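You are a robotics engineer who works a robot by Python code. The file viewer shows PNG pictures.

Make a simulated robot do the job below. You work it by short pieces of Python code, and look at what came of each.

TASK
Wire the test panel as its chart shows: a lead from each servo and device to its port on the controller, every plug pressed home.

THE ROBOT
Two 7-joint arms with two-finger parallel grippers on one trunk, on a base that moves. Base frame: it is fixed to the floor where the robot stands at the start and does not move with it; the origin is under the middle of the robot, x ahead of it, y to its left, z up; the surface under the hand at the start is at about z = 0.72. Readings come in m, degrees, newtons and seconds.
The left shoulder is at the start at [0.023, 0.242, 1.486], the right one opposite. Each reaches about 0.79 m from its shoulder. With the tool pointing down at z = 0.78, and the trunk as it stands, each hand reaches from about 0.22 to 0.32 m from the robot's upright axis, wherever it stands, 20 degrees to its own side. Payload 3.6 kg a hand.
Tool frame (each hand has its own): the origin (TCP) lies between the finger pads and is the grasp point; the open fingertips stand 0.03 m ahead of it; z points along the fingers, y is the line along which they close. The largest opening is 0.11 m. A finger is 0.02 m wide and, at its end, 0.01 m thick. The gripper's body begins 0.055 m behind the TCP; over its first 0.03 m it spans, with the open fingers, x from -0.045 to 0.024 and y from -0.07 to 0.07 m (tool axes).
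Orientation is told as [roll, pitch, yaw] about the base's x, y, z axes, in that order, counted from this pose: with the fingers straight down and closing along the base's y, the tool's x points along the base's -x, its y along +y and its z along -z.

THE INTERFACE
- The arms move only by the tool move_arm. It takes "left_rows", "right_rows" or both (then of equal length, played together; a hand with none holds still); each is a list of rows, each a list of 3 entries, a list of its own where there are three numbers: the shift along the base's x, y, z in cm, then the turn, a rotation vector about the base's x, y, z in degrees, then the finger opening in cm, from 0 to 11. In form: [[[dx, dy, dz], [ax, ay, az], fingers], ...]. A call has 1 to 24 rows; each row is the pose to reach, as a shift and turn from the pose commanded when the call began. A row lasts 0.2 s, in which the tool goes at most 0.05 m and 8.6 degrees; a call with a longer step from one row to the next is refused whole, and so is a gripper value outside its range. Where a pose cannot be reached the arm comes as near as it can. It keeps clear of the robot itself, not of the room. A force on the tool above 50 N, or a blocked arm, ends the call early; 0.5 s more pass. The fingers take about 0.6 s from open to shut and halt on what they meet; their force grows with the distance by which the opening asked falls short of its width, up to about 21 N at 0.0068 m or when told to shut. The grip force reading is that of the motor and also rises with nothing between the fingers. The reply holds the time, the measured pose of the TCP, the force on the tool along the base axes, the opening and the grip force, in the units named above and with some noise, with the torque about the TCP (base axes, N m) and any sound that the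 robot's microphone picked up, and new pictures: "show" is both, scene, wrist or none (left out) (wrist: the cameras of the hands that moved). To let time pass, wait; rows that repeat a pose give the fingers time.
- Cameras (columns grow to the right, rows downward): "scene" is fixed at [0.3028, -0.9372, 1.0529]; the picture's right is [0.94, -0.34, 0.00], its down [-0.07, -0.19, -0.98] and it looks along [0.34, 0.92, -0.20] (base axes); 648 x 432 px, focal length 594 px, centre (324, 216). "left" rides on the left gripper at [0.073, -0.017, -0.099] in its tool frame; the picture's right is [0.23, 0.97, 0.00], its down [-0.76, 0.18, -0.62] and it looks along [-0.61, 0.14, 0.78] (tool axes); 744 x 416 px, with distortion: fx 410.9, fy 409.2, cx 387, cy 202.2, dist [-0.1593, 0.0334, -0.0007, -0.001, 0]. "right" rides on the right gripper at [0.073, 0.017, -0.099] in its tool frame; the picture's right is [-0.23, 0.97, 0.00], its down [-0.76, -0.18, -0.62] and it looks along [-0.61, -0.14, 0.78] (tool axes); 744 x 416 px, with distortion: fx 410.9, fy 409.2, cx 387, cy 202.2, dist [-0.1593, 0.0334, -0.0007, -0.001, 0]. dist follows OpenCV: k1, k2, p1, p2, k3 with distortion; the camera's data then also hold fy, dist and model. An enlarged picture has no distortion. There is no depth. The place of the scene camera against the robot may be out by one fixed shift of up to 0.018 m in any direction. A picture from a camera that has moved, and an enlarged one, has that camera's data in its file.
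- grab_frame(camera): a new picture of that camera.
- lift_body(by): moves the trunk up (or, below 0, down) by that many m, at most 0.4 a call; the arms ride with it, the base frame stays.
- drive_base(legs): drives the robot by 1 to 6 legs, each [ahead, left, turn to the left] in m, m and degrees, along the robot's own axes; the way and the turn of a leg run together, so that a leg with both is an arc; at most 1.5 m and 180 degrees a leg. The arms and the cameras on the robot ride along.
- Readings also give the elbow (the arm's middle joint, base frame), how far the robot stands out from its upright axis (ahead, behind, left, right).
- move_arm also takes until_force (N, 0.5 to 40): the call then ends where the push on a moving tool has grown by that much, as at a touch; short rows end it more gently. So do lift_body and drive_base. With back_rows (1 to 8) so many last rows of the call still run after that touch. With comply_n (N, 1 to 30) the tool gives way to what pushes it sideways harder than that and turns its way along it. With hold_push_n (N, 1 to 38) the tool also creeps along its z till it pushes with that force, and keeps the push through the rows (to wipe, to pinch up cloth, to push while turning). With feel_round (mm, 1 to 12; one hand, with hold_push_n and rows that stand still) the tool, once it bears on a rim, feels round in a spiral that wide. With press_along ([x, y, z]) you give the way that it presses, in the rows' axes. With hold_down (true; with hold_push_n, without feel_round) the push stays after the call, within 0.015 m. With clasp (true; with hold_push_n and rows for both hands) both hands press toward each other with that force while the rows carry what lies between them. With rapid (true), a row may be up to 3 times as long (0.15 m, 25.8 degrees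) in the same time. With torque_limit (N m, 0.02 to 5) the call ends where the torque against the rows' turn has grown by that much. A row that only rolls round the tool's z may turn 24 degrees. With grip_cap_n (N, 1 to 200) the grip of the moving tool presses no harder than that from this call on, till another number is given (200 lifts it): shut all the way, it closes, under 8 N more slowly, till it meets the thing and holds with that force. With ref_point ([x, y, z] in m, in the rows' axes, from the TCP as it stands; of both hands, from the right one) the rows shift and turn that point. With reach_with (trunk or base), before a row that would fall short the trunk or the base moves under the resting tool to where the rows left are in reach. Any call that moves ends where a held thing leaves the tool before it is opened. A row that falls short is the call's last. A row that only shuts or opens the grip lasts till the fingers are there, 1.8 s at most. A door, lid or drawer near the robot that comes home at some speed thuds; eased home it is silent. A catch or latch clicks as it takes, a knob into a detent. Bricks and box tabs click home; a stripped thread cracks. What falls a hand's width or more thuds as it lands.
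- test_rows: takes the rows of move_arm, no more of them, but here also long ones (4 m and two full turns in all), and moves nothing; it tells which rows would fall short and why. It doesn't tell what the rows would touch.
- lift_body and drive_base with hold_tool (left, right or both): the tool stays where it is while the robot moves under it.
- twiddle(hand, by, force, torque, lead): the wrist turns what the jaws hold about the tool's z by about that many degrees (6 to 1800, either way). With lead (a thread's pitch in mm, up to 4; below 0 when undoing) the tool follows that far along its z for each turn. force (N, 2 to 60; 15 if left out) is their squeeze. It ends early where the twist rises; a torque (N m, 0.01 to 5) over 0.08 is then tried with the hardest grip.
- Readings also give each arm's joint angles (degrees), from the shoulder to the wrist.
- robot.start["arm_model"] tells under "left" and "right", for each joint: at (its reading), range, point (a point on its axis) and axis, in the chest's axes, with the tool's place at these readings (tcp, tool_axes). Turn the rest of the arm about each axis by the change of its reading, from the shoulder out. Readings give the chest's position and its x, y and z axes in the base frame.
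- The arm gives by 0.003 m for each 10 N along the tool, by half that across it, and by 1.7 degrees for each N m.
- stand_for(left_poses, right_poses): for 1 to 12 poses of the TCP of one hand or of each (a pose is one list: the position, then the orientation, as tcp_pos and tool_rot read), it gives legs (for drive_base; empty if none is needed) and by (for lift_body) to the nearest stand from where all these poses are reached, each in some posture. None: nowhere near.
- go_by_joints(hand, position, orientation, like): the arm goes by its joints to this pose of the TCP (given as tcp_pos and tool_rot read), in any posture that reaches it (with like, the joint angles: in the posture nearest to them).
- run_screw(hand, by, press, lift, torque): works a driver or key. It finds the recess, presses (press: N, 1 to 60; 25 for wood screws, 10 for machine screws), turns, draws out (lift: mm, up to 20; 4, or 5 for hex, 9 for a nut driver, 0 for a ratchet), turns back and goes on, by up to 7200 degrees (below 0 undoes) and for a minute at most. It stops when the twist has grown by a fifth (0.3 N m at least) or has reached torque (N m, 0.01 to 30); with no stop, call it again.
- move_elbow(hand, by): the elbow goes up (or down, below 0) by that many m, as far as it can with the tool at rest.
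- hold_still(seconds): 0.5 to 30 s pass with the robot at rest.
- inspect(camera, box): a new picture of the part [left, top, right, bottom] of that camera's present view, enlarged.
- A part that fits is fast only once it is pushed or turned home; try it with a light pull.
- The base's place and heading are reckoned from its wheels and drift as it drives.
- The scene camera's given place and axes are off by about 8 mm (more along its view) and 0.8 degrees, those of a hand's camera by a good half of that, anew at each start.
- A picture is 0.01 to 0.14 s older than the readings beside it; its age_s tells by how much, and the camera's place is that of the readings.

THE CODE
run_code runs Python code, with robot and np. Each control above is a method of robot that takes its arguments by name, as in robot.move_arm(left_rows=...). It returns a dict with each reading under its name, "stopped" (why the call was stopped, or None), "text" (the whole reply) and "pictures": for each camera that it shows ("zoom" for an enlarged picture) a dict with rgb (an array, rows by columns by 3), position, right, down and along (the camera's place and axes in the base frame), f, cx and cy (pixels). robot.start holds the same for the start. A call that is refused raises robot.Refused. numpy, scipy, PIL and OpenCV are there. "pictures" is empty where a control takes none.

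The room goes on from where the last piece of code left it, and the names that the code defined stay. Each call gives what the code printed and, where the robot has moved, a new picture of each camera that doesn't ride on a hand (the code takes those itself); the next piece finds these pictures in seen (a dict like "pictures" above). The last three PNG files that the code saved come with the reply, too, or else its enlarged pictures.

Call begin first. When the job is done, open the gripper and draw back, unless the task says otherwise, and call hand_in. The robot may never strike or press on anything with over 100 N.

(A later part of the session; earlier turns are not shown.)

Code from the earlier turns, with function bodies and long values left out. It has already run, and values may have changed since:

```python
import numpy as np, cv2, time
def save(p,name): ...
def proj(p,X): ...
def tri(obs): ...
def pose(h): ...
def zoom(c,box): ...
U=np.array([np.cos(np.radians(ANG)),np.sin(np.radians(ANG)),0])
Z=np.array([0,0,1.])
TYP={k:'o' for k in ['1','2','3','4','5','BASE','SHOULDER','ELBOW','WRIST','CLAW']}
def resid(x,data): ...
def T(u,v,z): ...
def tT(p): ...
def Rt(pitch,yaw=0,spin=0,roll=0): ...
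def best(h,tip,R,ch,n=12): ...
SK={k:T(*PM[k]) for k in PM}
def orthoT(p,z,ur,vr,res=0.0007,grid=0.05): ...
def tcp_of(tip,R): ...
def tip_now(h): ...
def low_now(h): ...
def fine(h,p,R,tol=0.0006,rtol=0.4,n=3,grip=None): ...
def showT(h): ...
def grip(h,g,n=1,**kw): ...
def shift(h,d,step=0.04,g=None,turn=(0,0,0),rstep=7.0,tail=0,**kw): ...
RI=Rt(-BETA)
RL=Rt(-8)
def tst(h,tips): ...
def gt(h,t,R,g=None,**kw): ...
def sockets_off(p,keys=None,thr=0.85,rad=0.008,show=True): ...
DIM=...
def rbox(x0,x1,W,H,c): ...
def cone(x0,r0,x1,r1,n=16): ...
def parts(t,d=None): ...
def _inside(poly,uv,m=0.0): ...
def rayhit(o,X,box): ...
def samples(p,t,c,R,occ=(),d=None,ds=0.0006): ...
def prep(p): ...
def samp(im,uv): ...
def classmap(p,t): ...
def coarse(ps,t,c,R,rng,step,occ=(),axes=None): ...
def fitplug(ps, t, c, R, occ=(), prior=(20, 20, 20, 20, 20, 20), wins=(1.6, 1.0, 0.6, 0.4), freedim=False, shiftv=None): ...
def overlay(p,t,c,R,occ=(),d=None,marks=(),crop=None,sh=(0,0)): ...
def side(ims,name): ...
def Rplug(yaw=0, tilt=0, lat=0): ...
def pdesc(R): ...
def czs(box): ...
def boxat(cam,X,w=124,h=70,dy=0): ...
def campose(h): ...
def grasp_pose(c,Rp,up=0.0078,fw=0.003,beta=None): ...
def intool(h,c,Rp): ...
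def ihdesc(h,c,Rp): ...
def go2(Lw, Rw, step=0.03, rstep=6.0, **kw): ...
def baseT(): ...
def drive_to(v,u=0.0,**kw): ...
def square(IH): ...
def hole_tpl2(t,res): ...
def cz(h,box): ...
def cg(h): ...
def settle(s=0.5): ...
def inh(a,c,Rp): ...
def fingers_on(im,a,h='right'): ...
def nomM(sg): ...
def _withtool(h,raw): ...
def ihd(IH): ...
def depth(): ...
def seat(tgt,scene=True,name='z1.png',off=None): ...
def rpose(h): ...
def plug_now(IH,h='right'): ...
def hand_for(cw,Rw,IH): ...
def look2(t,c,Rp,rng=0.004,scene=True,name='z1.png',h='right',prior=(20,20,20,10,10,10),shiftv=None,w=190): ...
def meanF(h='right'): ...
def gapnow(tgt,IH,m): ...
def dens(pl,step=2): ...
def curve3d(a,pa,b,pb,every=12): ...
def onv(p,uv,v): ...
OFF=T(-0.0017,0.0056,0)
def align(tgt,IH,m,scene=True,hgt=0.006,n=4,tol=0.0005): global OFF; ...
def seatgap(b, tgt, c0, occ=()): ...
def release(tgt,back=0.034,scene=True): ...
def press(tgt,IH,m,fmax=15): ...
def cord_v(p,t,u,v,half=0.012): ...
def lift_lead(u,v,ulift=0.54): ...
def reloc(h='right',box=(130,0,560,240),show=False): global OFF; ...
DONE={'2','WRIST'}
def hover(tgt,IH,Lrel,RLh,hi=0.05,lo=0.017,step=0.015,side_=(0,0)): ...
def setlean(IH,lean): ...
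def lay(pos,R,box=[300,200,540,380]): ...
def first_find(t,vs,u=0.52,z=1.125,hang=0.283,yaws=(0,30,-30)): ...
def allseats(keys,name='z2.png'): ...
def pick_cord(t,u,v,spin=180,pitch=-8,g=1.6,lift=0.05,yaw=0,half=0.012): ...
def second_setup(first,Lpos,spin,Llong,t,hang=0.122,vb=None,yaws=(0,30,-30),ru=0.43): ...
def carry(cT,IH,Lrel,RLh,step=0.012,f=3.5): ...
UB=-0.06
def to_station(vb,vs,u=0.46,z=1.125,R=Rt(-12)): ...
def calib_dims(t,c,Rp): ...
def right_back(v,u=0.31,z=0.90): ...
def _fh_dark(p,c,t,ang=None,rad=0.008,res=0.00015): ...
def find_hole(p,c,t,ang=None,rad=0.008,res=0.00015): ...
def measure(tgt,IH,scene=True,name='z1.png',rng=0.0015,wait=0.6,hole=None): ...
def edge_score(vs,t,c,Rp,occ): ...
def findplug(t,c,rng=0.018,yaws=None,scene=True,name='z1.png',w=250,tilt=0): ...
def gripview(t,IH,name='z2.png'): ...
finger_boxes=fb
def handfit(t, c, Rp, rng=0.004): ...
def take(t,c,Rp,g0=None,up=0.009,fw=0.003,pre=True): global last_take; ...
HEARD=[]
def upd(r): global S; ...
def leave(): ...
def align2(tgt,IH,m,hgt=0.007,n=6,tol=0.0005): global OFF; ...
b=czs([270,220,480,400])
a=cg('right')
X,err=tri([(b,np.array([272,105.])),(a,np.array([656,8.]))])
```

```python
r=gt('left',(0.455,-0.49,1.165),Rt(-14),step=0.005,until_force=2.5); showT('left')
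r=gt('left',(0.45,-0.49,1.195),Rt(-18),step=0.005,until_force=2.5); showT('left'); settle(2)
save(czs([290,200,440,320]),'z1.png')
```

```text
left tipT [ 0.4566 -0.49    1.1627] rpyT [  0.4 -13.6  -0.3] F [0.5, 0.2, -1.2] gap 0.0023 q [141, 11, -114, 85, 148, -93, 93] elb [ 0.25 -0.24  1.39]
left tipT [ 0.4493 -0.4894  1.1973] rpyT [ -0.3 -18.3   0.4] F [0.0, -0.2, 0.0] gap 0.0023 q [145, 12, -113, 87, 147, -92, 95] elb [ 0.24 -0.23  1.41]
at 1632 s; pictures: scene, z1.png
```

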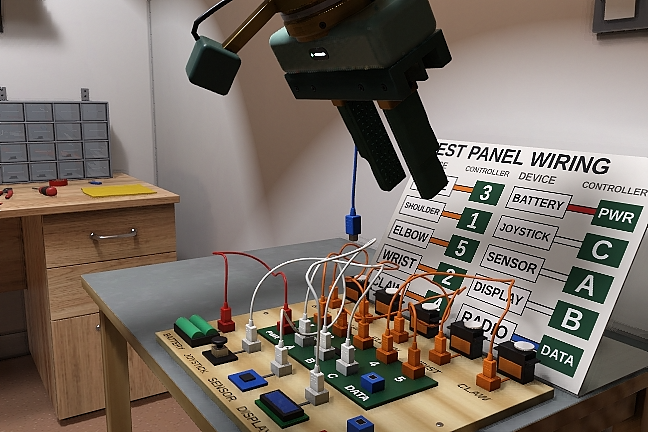

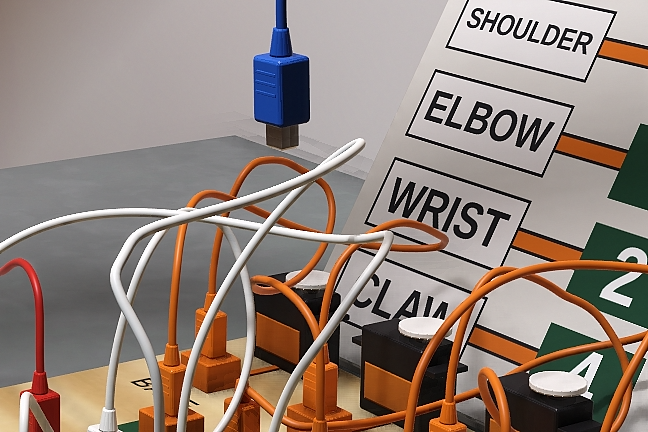

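```python
r=gt('left',(0.445,-0.545,1.195),Rt(-18),step=0.005); 
r=gt('left',(0.445,-0.545,1.15),Rt(-12),step=0.008); showT('left')
c,Rp,inf=first_find('b',-0.545,u=0.445,z=1.15,hang=0.278,yaws=(0,))
```

```text
left tipT [ 0.4455 -0.5467  1.1503] rpyT [  0.  -12.5  -0.1] F [0.2, 0.0, -0.3] gap 0.0023 q [138, 2, -112, 79, 149, -92, 96] elb [ 0.26 -0.29  1.39]
no sockets seen
plug [ 0.4317 -0.5457  0.8657] tilt_u 2.3 tilt_v -0.5 yaw 2.7 edges [0.99 0.98] inl 0.77 n 275 scene moved [-1.  -0.3 -2.1]
at 1645 s; pictures: scene, z2.png
```

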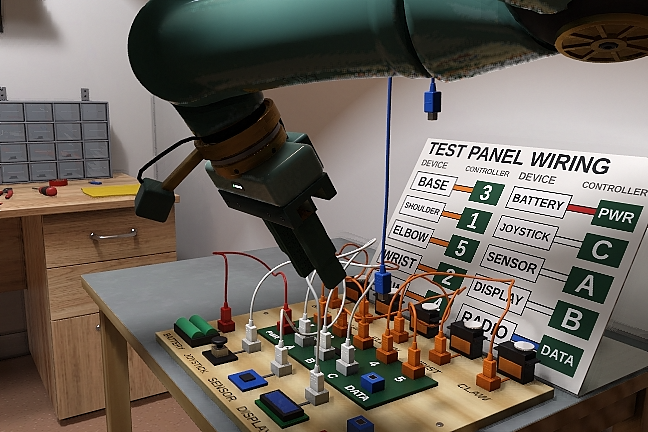

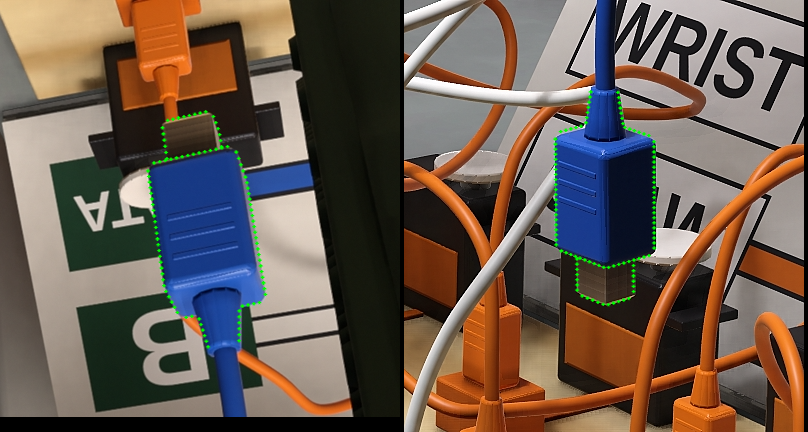

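```python
a=cg('right'); save(a,'r.png')
print([(k,np.round(proj(a,SK[k]+OFF))) for k in ('DATA','RADIO')])
```

```text
[('DATA', array([459.,  20.])), ('RADIO', array([357., -35.]))]
at 1645 s; pictures: r.png
```

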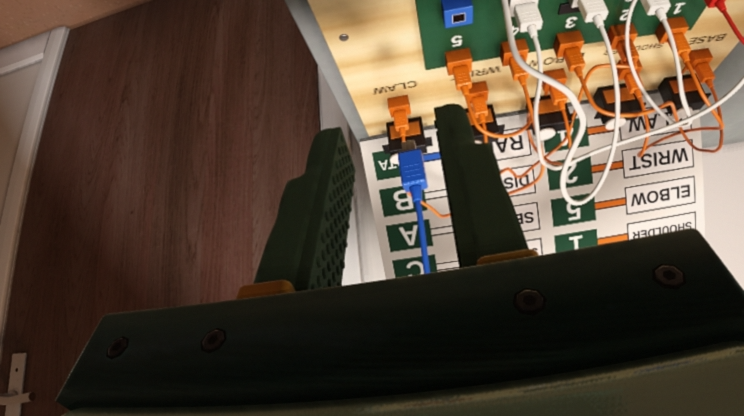

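```python
a=cz('right',[400,0,520,67]); h=find_hole(a,SK['DATA']+OFF,'b',rad=0.009); print(None if h is None else (np.round(tT(h[0]-SK['DATA'])*1e3,1),h[1]), np.round(tT(OFF)*1e3,1)); save(a,'r.png')
c,Rp,inf=findplug('b',c,0.006,yaws=(0,),name=None)
c_,Rp_,inf_=calib_dims('b',c,Rp)
```

```text
(array([-8.7, -3.8,  0. ]), 0.9763851165771484) [-6.5 -3.4  0. ]
plug [ 0.4317 -0.5457  0.8657] tilt_u 2.3 tilt_v -0.3 yaw 2.3 edges [1.   0.97] inl 0.79 n 259 scene moved [-1.  -0.3 -2.1]
[ 0.4328 -0.5459  0.8654] tilt_u 2.7 tilt_v -0.0 yaw 1.3 dims [19.75 12.23 11.88  7.46  7.41  7.08] 0.91
at 1645 s; pictures: r.png, z1.png
```

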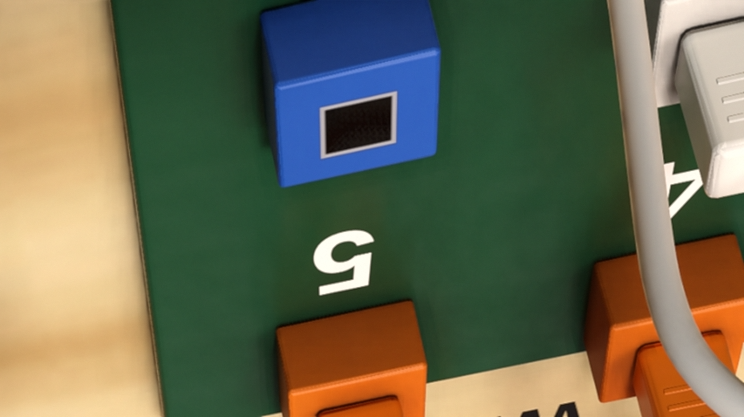

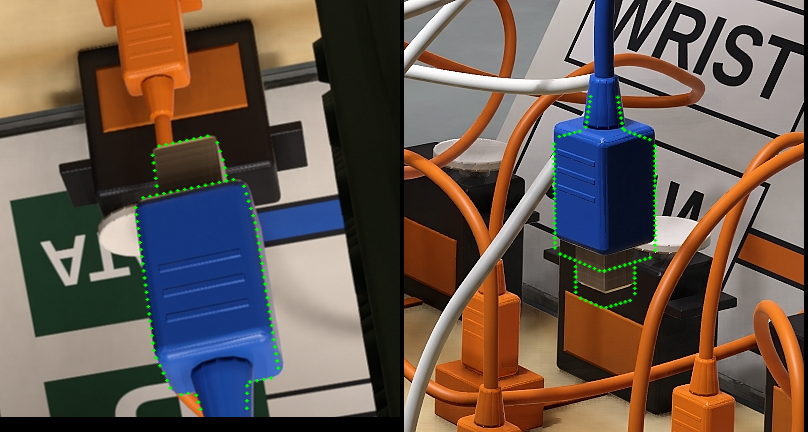

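```python
DIM['b']=[19.75,12.25,11.6,7.45,7.45,6.85]
c,Rp,inf=findplug('b',c,0.006,yaws=(0,),name='z1.png')
Llong=tip_now('left')[2]-c[2]; print('Llong',Llong)
if min(inf['es'])>0.85:
    IH=take('b',c,Rp); print(IH)
```

```text
plug [ 0.432  -0.5457  0.8657] tilt_u 2.5 tilt_v -0.2 yaw 4.7 edges [1.   0.99] inl 0.80 n 282 scene moved [-0.9 -0.2 -2. ]
Llong 0.2847739177007117
before shutting: move [-0.9 -0.5 -0.8] edges 0.99
held: fingertip (up,w,fw) [8.3 0.2 3.6] lean 31.9 side 0.0 twist 0.0 edges 0.97 gap 0.0121
(array([ 0.0074, -0.0002,  0.0051]), array([[ 0.5282,  0.    , -0.8491],
       [ 0.    ,  1.    ,  0.    ],
       [ 0.8491,  0.    ,  0.5282]]))
at 1649 s; pictures: scene, z1.png, z2.png
```

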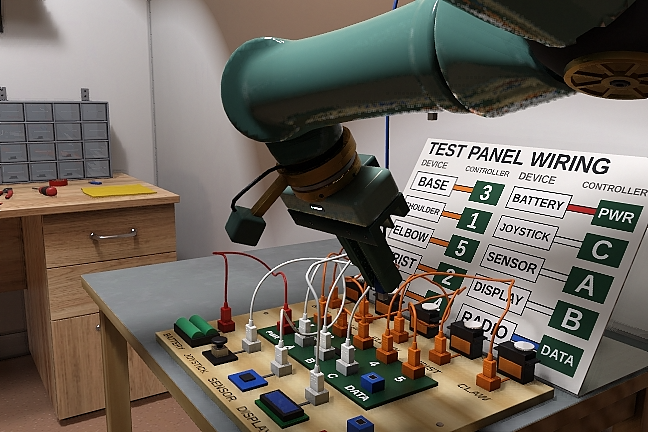

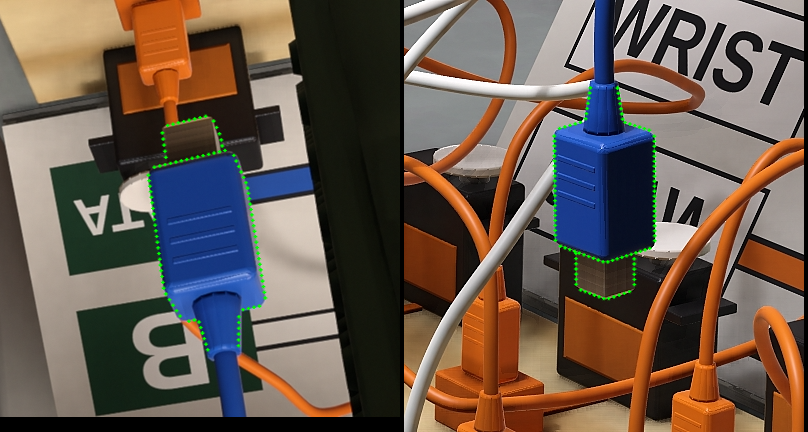

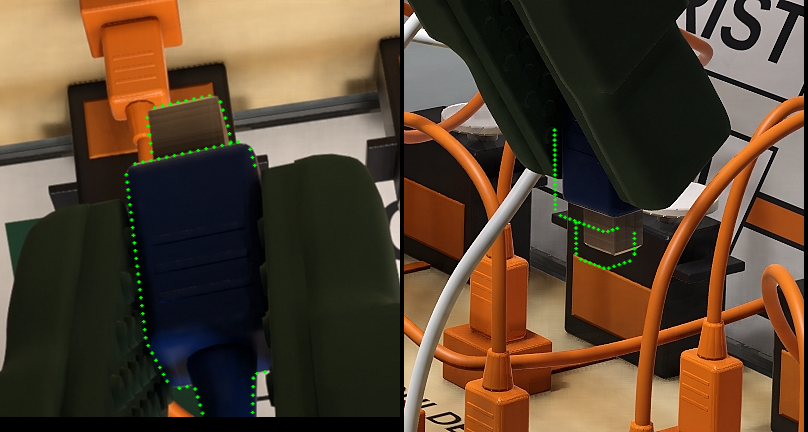

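```python
tgt='DATA'; OFF=T(-0.008,-0.0037,0)
ok=hover(tgt,IH,(0.025,0,Llong-0.008),RL,hi=0.08,lo=0.019,side_=(0,-0.03)); print(ok)
showT('left'); showT('right')
if ok: m=measure(tgt,IH)
```

```text
True
left tipT [ 0.4853 -0.4973  1.0275] rpyT [-0.2 -7.9  0.2] F [-0.4, 0.5, -0.1] gap 0.0023 q [122, 9, -114, 80, 135, -85, 91] elb [ 0.31 -0.25  1.31]
right tipT [ 0.4695 -0.4969  0.7811] rpyT [  0.  -31.8  -0.2] F [-0.4, -1.1, 0.7] gap 0.0121 q [73, 6, -100, 84, 58, -88, 117] elb [ 0.29 -0.77  1.05]
hole [-9.4 -4.6] sc 0.89 inl 0.78/51 HAND [ 2.4  2.5 14. ] | sc 1.8 tilt_u 1.3 tilt_v 0.8 yaw -0.0 inl 0.84/110 BOTH [ 1.6  2.7 14.7]
at 1659 s; pictures: scene, z1.png
```

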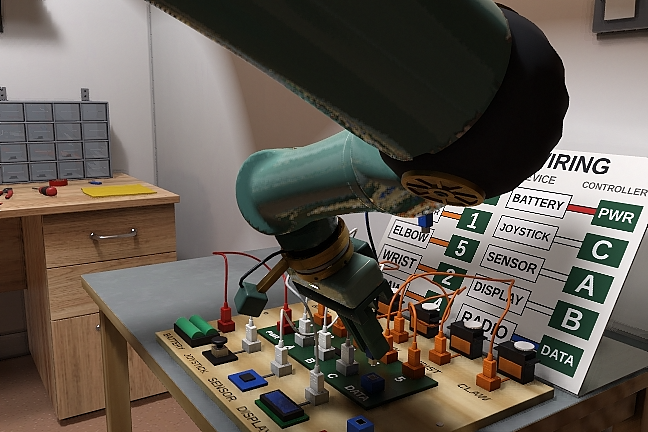

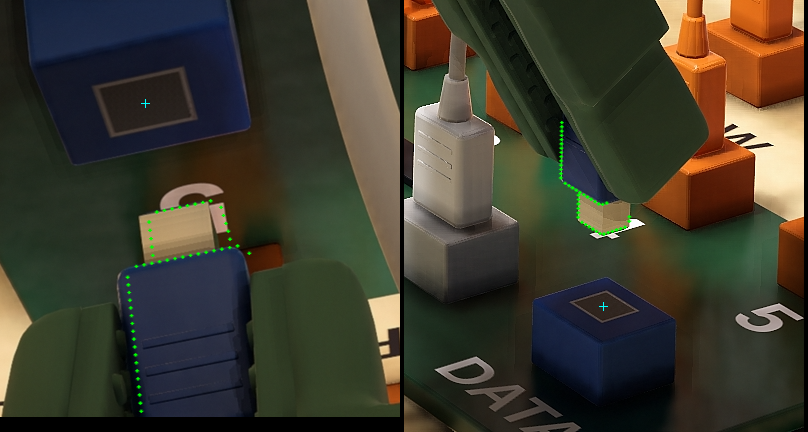

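```python
OFF=m['so']
shift('right',T(-0.0014,-0.0015,-0.0065)); m=measure(tgt,IH)
```

```text
hole [-10.4  -4.8] sc 0.91 inl 0.83/70 HAND [1.  0.4 7.8] | sc 1.6 tilt_u 0.4 tilt_v -2.1 yaw -2.7 inl 0.75/126 BOTH [-0.9  0.7  9.1]
at 1660 s; pictures: scene, z1.png
```

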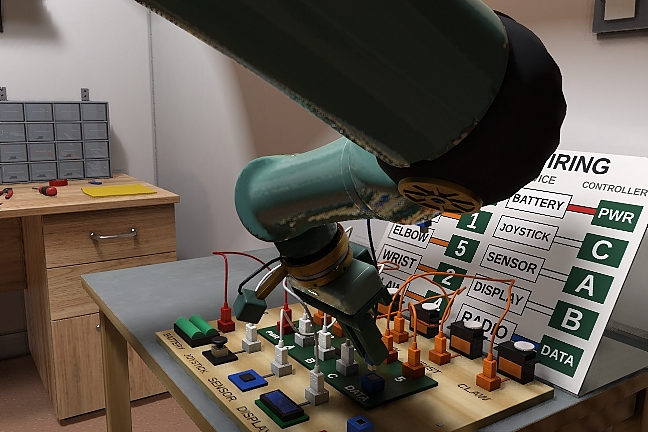

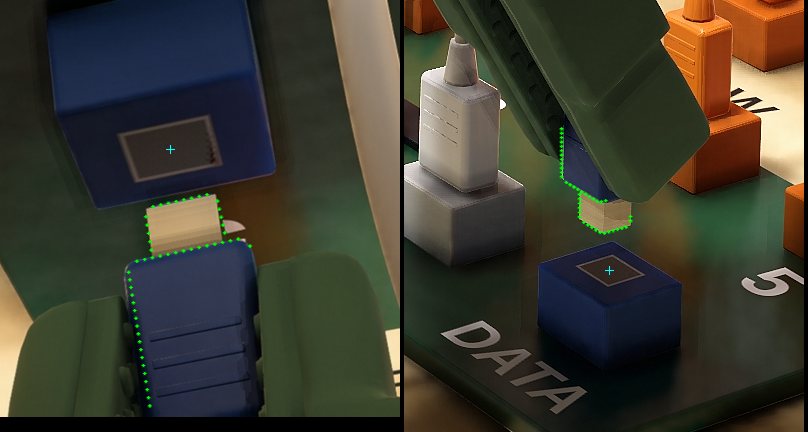

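```python
m=align2(tgt,IH,m,hgt=0.007,n=4); print(m['ok'])
```

```text
hole [-9.  -5.5] sc 0.89 inl 0.91/66 HAND [0.6 0.  6.6] | sc 1.9 tilt_u -0.1 tilt_v -2.0 yaw -3.4 inl 0.85/123 BOTH [-0.5  0.2  7.3]
True
at 1661 s; pictures: scene, z1.png
```

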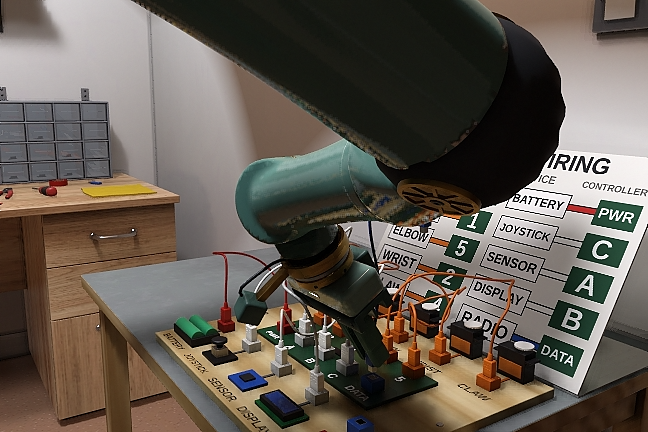

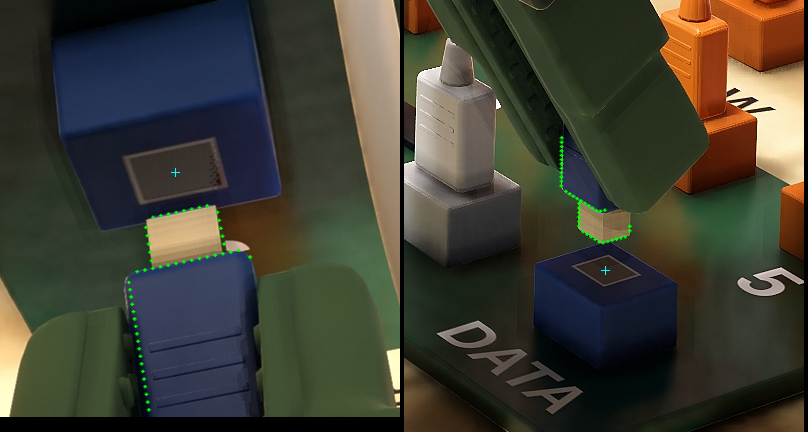

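```python
n0=len(HEARD); res=press(tgt,IH,m)
print(HEARD[n0:], res if res is False else res[:2])
if res is not False: save(res[2],'z2.png')
b=zoom('scene',boxat('scene',SK[tgt]+0.008*Z,108,72)); save(b,'z3.png')
```

```text
push: gap 3.9 F [0.9 1.2 6.2] ; <<heard snap>> gap -1.9 F [0.1 1.  8.8]; gap -1.9 F [-1.  -0.8 11. ]; gap 0.1 F [-1.9 -2.  13.7]; 
[(1666.7, 'snap')] (np.float64(0.08495438542093137), array([-1.877, -2.04 , 13.69 ]))
at 1669 s; pictures: scene, z2.png, z3.png
```

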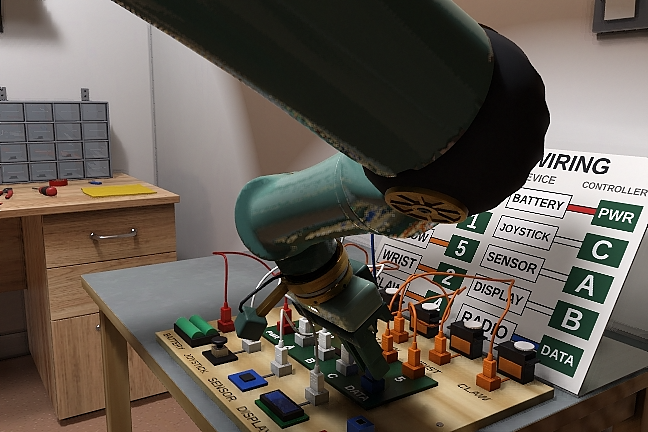

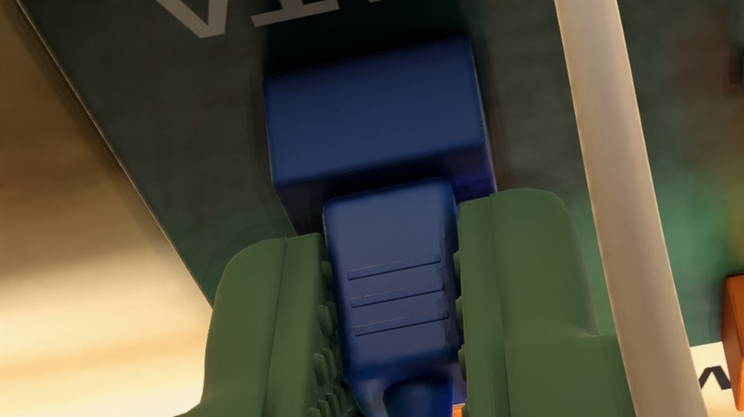

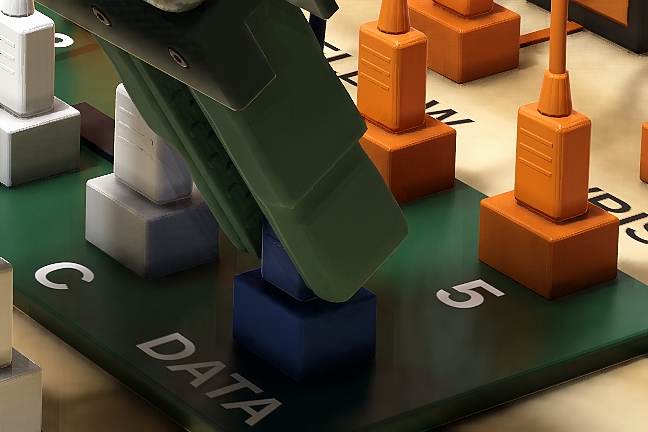

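```python
shift('right',[0,0,0.004]); grip('right',DIM[TYP[tgt]][1]/10+0.8)
p,R=pose('right'); r=shift('right',-0.034*R[:,2]-0.006*U+0.002*Z,step=0.005,until_force=3); print(r['stopped']); settle()
vs=seat(tgt,True)
print('seat',np.round(seatgap(vs[1],tgt,SK[tgt]+OFF,finger_boxes('right')),2))
DONE.add(tgt)
```

```text
None
seat [ 0.96 -0.3 ]
at 1673 s; pictures: scene, z1.png
```

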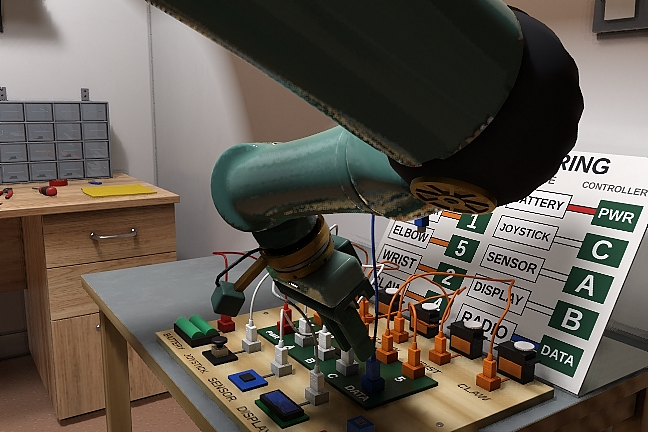

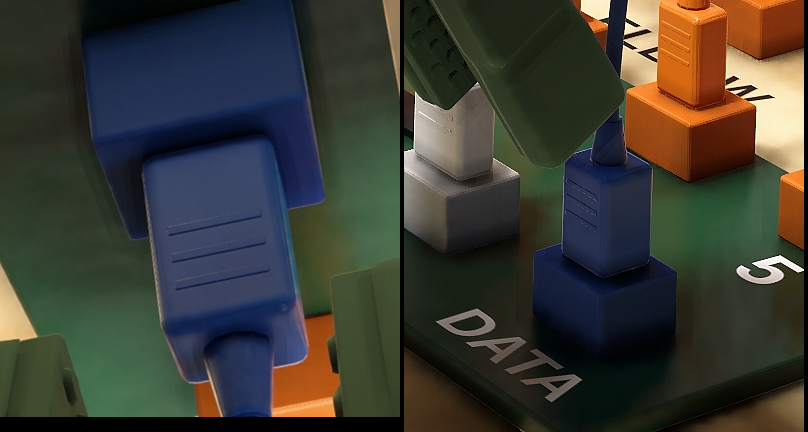

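```python
r=shift('right',T(-0.012,0,0.018),step=0.006,until_force=3); print(r['stopped'])
r=shift('right',T(-0.012,-0.02,0.02),step=0.006,until_force=3); print(r['stopped'])
c,Rp,inf=second_setup('DATA',(0.46,-0.545,0.995),-175,Llong,'b',hang=0.122,ru=0.36,yaws=(5,))
print(None if c is None else (np.round(tT(c),4),pdesc(Rp),inf.get('es')))
```

```text
None
None
left tipT [ 0.4605 -0.5436  0.9957] rpyT [   0.7    7.8 -175. ] F [-0.1, 0.0, 0.1] gap 0.0023 q [97, 6, -84, 81, 118, -115, -62] elb [ 0.33 -0.27  1.18]
plug [ 0.4255 -0.5543  0.8752] tilt_u -0.5 tilt_v -2.2 yaw 4.1 edges [0.97 0.99] inl 0.83 n 276 scene moved [-0.3 -0.1 -0.5]
(array([ 0.4255, -0.5543,  0.8752]), 'tilt_u -0.5 tilt_v -2.2 yaw 4.1', array([0.9723, 0.9917], dtype=float32))
at 1697 s; pictures: scene, z2.png
```

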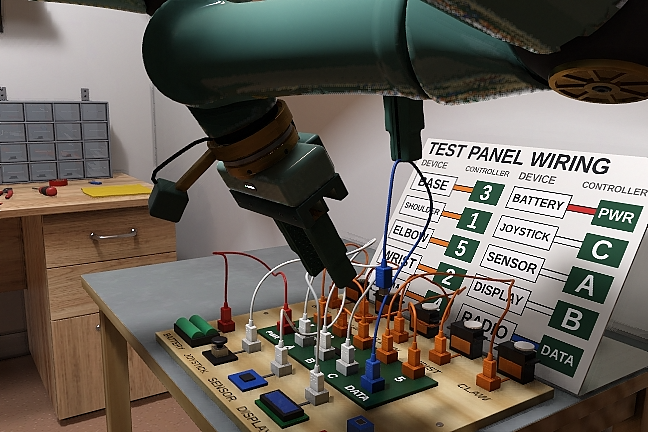

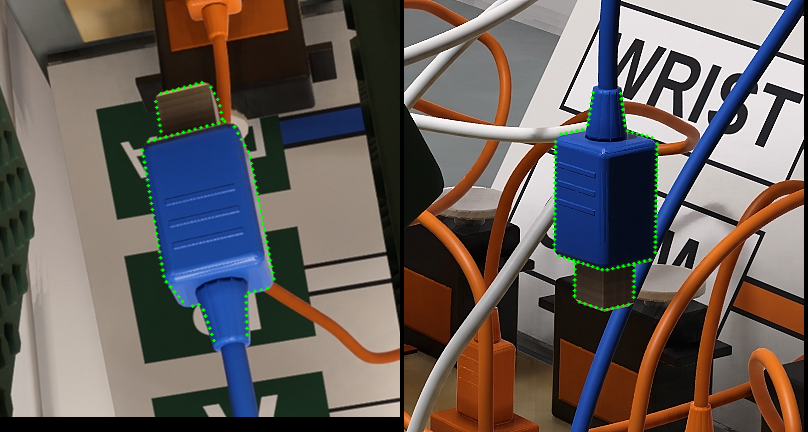

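```python
Lshort=tip_now('left')[2]-c[2]; print('Lshort',Lshort)
IH=take('b',c,Rp); print(IH)
tgt='RADIO'
if IH is not None:
    ok=hover(tgt,IH,(0.048,0.008,Lshort-0.012),Rt(-10,0,-170),hi=0.08,lo=0.018); print(ok)
    showT('left'); showT('right')
    if ok: m=measure(tgt,IH)
```

```text
Lshort 0.1205938932929973
before shutting: move [ 0.8  1.9 -0.1] edges 0.98
held: fingertip (up,w,fw) [9.1 0.1 2. ] lean 31.7 side 0.0 twist 0.0 edges 0.98 gap 0.012
(array([ 0.0065, -0.0001,  0.0067]), array([[ 0.5251,  0.    , -0.851 ],
       [ 0.    ,  1.    ,  0.    ],
       [ 0.851 ,  0.    ,  0.5251]]))
True
left tipT [ 0.4462 -0.5544  0.8586] rpyT [   1.7    9.2 -169.5] F [0.7, -0.2, 1.0] gap 0.0023 q [82, 5, -89, 80, 96, -102, -60] elb [ 0.32 -0.28  1.1 ]
right tipT [ 0.4043 -0.5586  0.773 ] rpyT [ -0.  -31.5   0.2] F [-1.1, -0.4, -0.5] gap 0.012 q [68, 20, -100, 105, 54, -97, 125] elb [ 0.26 -0.84  1.03]
hole [-10.   -3.9] sc 0.75 inl 0.79/62 HAND [ 2.8 -1.9 11.3] | sc 1.0 tilt_u 1.0 tilt_v -0.0 yaw 2.0 inl 0.84/104 BOTH [ 1.6 -1.5 12.3]
at 1708 s; pictures: scene, z2.png, z1.png
```

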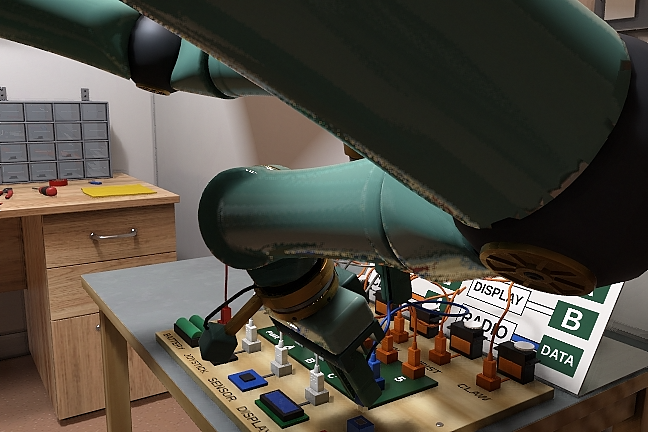

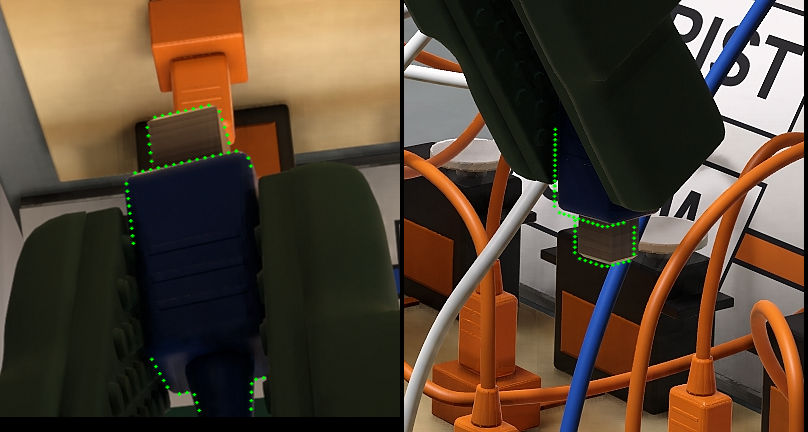

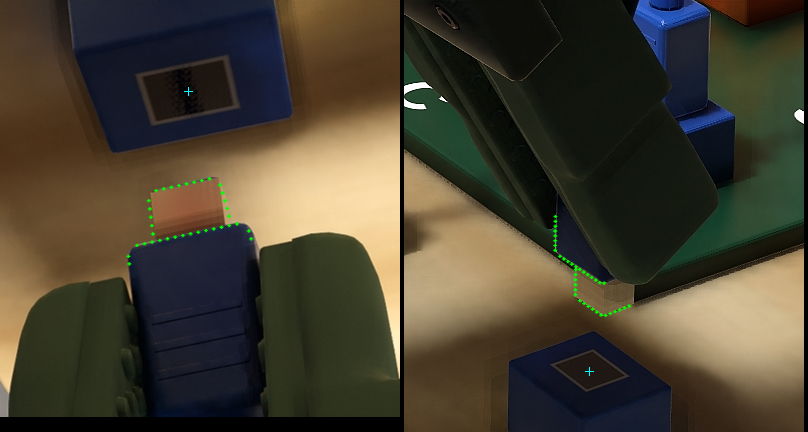

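```python
m=align2(tgt,IH,m,hgt=0.007,n=4); print(m['ok'])
```

```text
hole [-10.3  -3.6] sc 0.79 inl 0.94/71 HAND [ 1.8 -0.6  6.7] | sc 1.3 tilt_u 0.4 tilt_v 0.2 yaw 1.9 inl 0.90/98 BOTH [ 0.4 -0.4  7.8]
hole [-9.  -3.7] sc 0.79 inl 0.94/71 HAND [ 0.7 -0.1  6.5] | sc 1.3 tilt_u 0.0 tilt_v 0.2 yaw 1.7 inl 0.81/96 BOTH [-0.2  0.1  7.2]
True
at 1710 s; pictures: scene, z1.png
```

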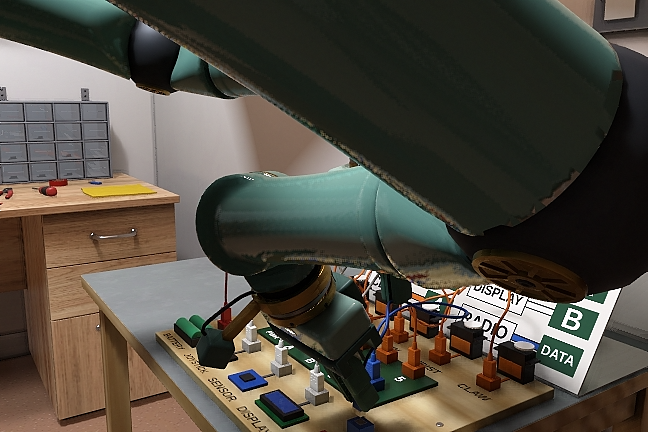

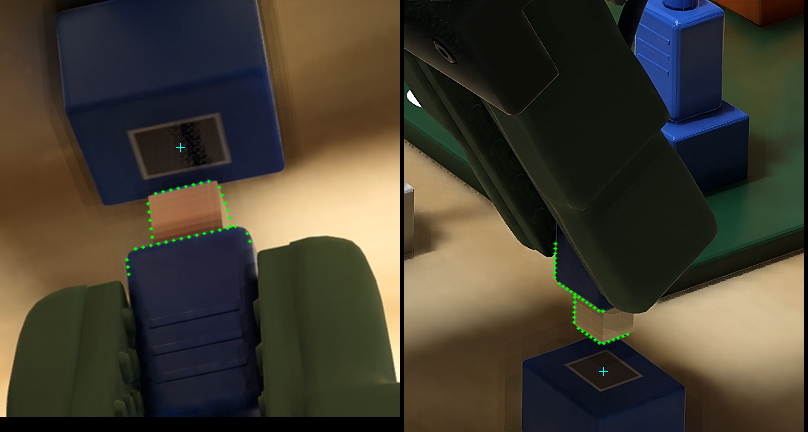

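```python
n0=len(HEARD); res=press(tgt,IH,m)
print(HEARD[n0:], res if res is False else res[:2])
if res is not False and len(HEARD)>n0:
    shift('right',[0,0,0.004]); grip('right',DIM[TYP[tgt]][1]/10+0.8)
    p,R=pose('right'); r=shift('right',-0.034*R[:,2]-0.008*U,step=0.006,until_force=3); print(r['stopped']); settle()
    vs=seat(tgt,True)
    print('seat',np.round(seatgap(vs[1],tgt,SK[tgt]+OFF,finger_boxes('right')),2)); DONE.add(tgt)
elif res is not False: save(res[2],'z2.png')
```

```text
push: gap 3.1 F [-0.7 -2.2  8.2] ; <<heard snap>> gap -1.1 F [-1.7 -1.2  8.8]; gap 0.2 F [-1.5 -1.6 11.4]; gap -1.8 F [-1.8 -1.6  1.1]; gap -1.4 F [-2.6 -1.9 10.8]; gap -1.2 F [-1.1 -3.2 13.2]; 
[(1715.3, 'snap')] (np.float64(-1.2087088914980013), array([-1.0684, -3.1607, 13.24  ]))
None
seat [ 0.95 -0.3 ]
at 1725 s; pictures: scene, z1.png
```

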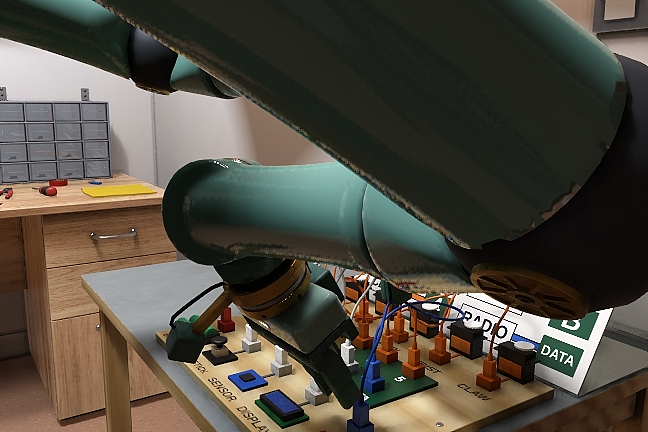

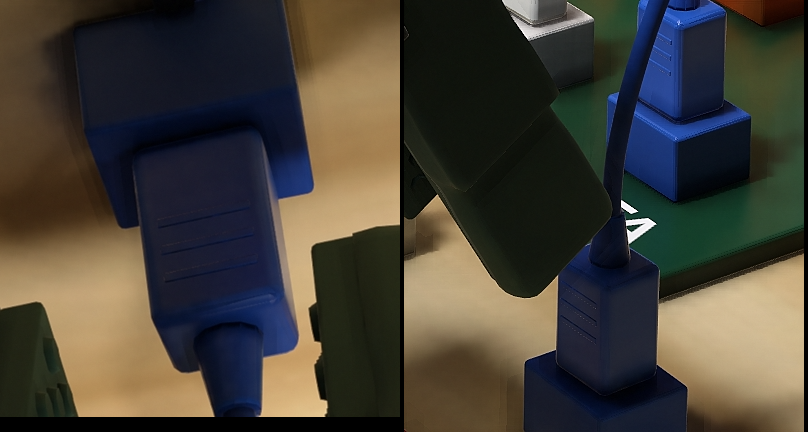

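```python
right_back(-0.57); settle(1)
save(cg('right'),'r.png'); save(czs([330,230,540,432]),'z1.png'); save(cg('left'),'l.png')
```

```text
at 1730 s; pictures: scene, r.png, z1.png, l.png
```

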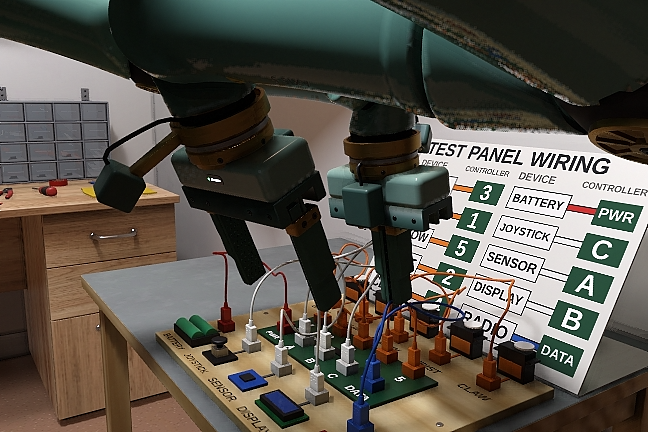

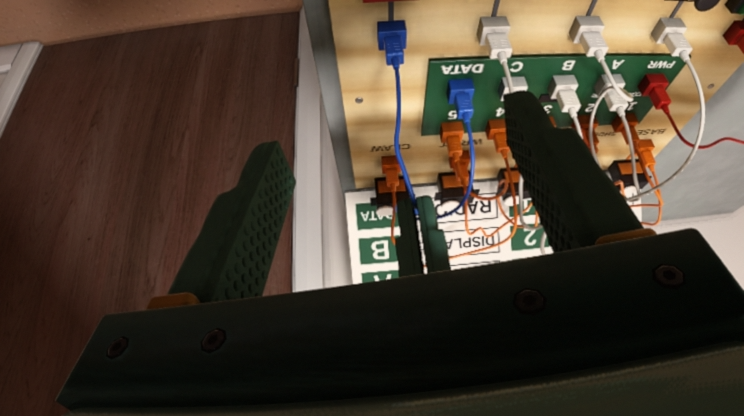

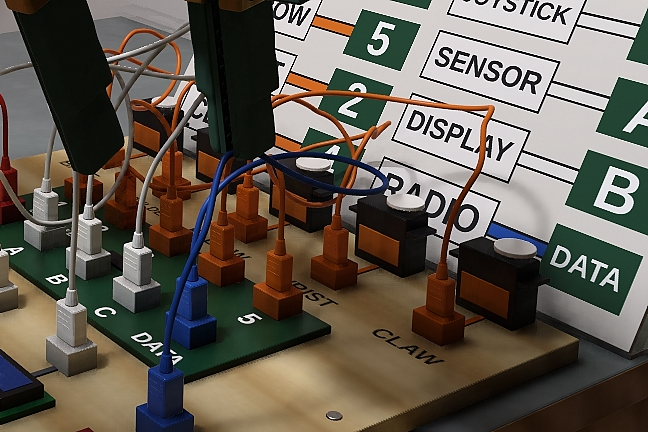

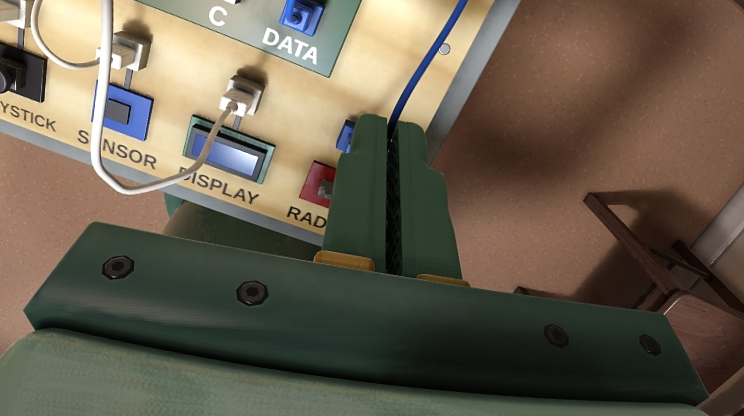

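```python
lay((0.456,-0.55,0.853),Rt(-10,0,-170),[330,230,540,432]); save(cg('left'),'l.png')
```

```text
left tipT [ 0.4473 -0.5538  0.8548] rpyT [   1.6   10.  -170.1] F [-0.5, 0.0, 0.9] gap 0.0023 q [81, 4, -90, 80, 95, -101, -61] elb [ 0.32 -0.28  1.1 ]
at 1735 s; pictures: scene, r.png, z1.png, l.png
```

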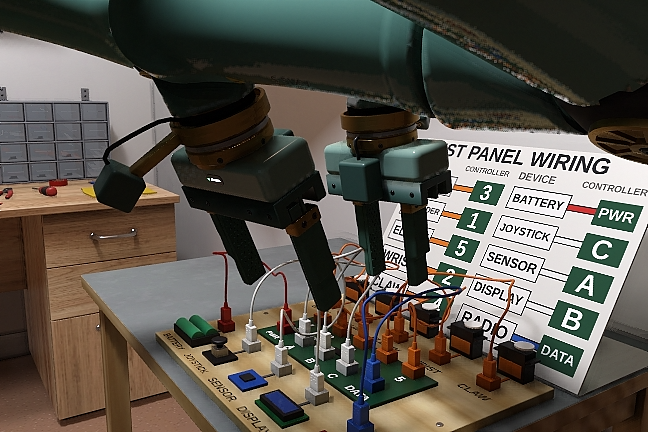

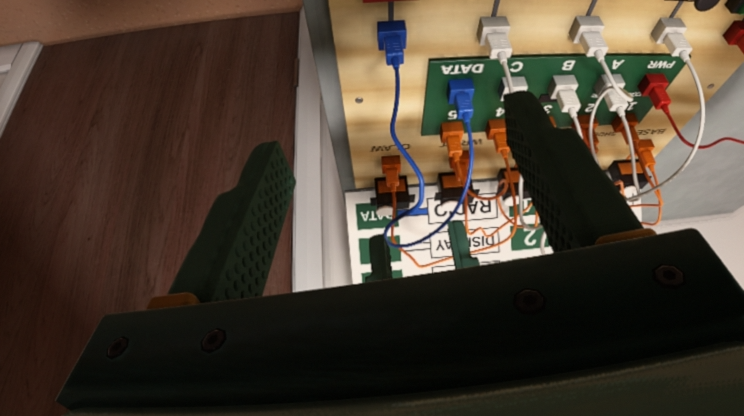

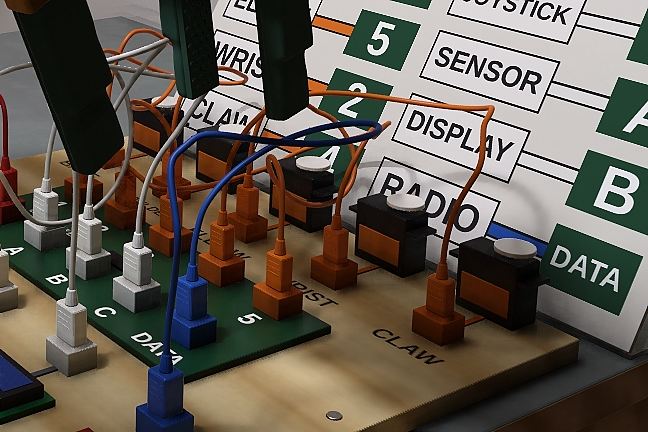

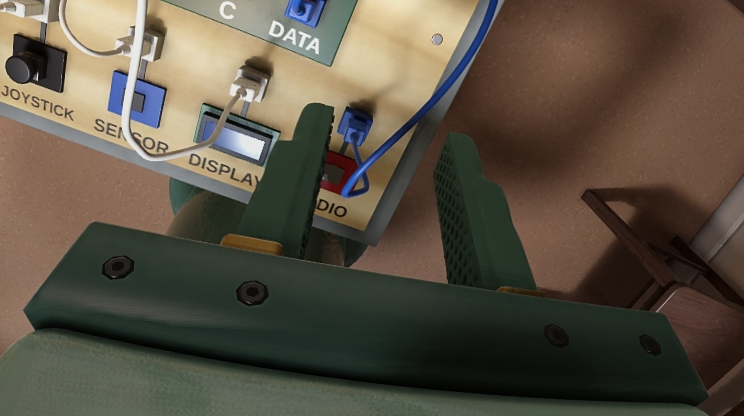

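```python
r=shift('left',T(0,0,0.03),step=0.008,until_force=2.5); print(r['stopped'])
r=shift('right',T(-0.01,0,0.06),step=0.02,until_force=3); print(r['stopped'])
print(leave())
drive_to(-0.36,-0.06); showT('left'); showT('right')
print(list(SK))
k1=['BATTERY','JOYSTICK','SENSOR','DISPLAY','RADIO','PWR','A','B','C','DATA']; k2=[k for k in SK if k not in k1]
allseats(k1,'z1.png'); allseats(k2,'z2.png')
save(czs([190,230,550,432]),'z3.png')
```

```text
None
None
True
base [-0.058  -0.3675 11.8   ]
left tipT [ 0.4698 -0.165   0.9968] rpyT [   0.     8.1 -179.7] F [0.1, 0.7, -0.5] gap 0.0303 q [93, 44, -78, 102, 119, -116, -83] elb [0.26 0.06 1.17]
right tipT [ 0.3805 -0.4832  0.9998] rpyT [ -0.2 -31.7   0.3] F [-0.1, 0.6, -0.3] gap 0.032 q [91, 35, -83, 134, 98, -123, 136] elb [ 0.27 -0.77  1.16]
['1', '2', '3', '4', '5', 'PWR', 'A', 'B', 'C', 'DATA', 'BASE', 'SHOULDER', 'ELBOW', 'WRIST', 'CLAW', 'BATTERY', 'JOYSTICK', 'SENSOR', 'DISPLAY', 'RADIO']
BATTERY [ 0.99 -0.4 ]; JOYSTICK [ 0.86 -0.  ]; SENSOR [0.84 0.6 ]; DISPLAY [0.92 0.2 ]; RADIO [ 0.94 -0.1 ]; PWR [ 0.92 -0.4 ]; A [0.92 0.2 ]; B [ 0.72 -0.8 ]; C [ 0.91 -0.  ]; DATA [ 0.96 -0.4 ]; 
1 [ 0.67 -0.5 ]; 2 [ 0.91 -0.3 ]; 3 [ 0.92 -0.2 ]; 4 [ 0.93 -0.  ]; 5 [ 0.9 -0.5]; BASE [ 0.91 -0.3 ]; SHOULDER [ 0.82 -0.8 ]; ELBOW [ 0.98 -0.7 ]; WRIST [ 0.98 -0.8 ]; CLAW [ 0.95 -0.4 ];
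at 1748 s; pictures: scene, z1.png, z2.png, z3.png
```

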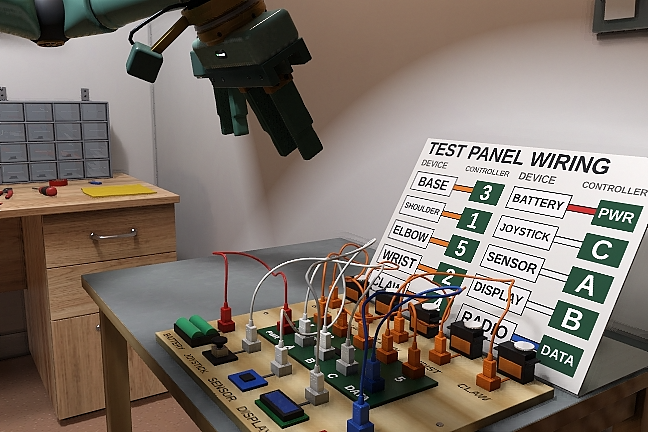

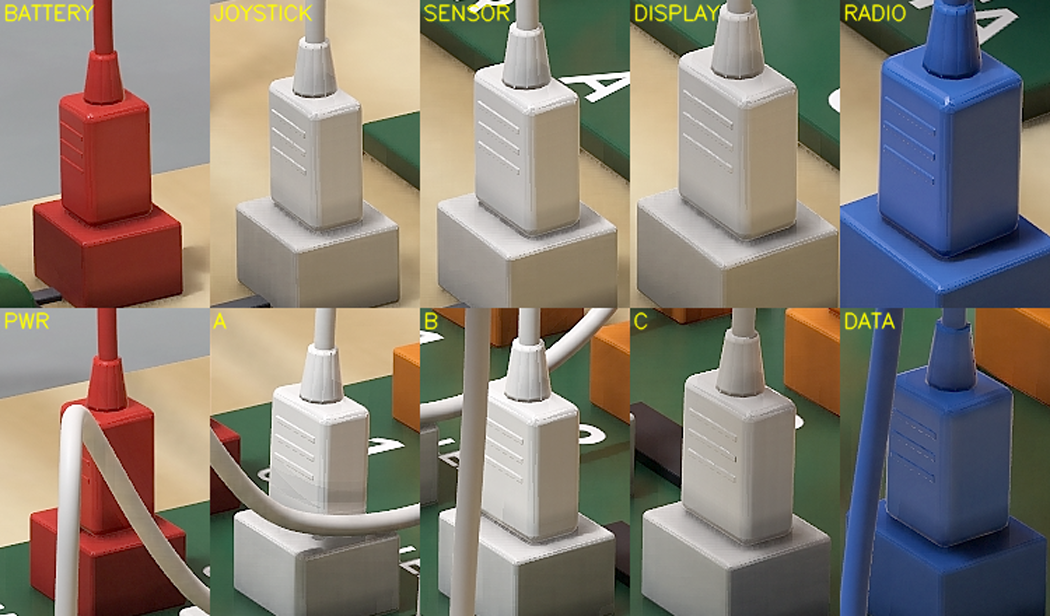

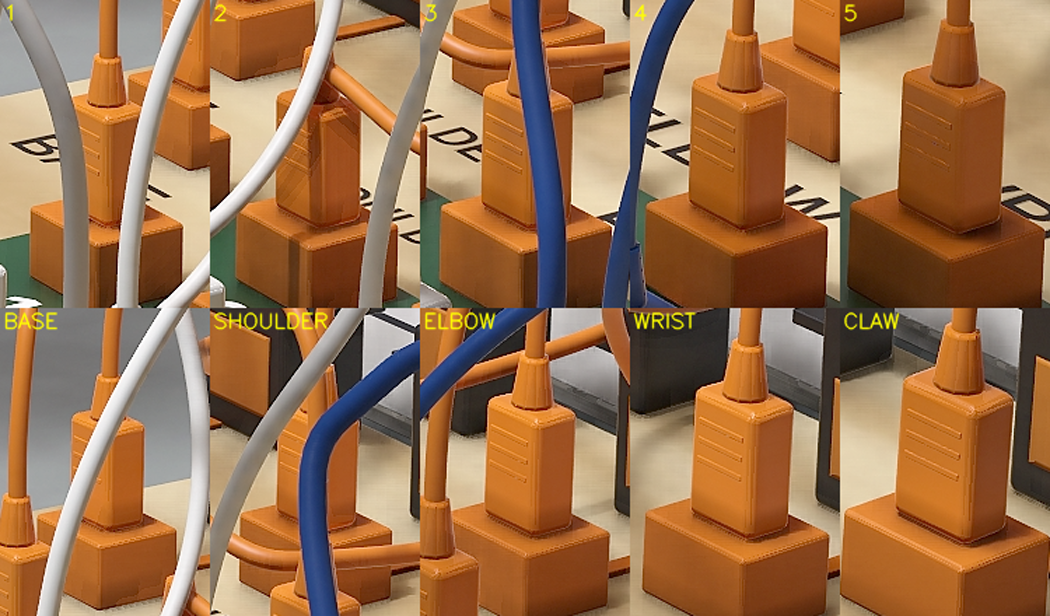

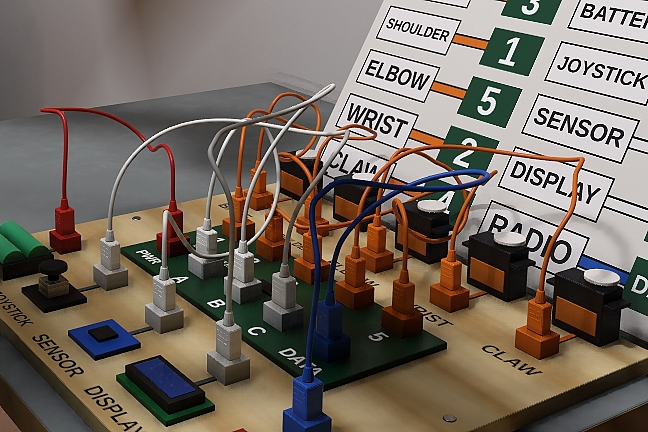

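```python
gt('right',(0.33,-0.62,1.0),RI,8.0)
gt('left',(0.54,-0.25,1.06),Rt(-20,0,180),11.0); 
gt('left',(0.54,-0.40,1.06),Rt(-20,0,180),11.0); showT('left'); settle(1)
a=cg('left'); save(a,'l.png')
P=np.array([proj(a,SK[k]+OFF) for k in SK]); print(P.min(0),P.max(0))
```

```text
>> right hand out of reach, approached as far as the arm can: row 2 (row 2: joint 4 at its end (1 is at the shoulder); short by 0.004 m and 0.0 degrees) | right joints allow a turn about the tool's z of: [40.0, -300.0]
left tipT [ 0.5391 -0.4004  1.0581] rpyT [  0.1  19.9 179.9] F [-0.3, -0.7, 0.0] gap 0.11 q [101, 2, -79, 68, 108, -114, -78] elb [ 0.33 -0.15  1.21]
[216.6009  26.5127] [510.1039 228.8358]
at 1754 s; pictures: scene, l.png
```

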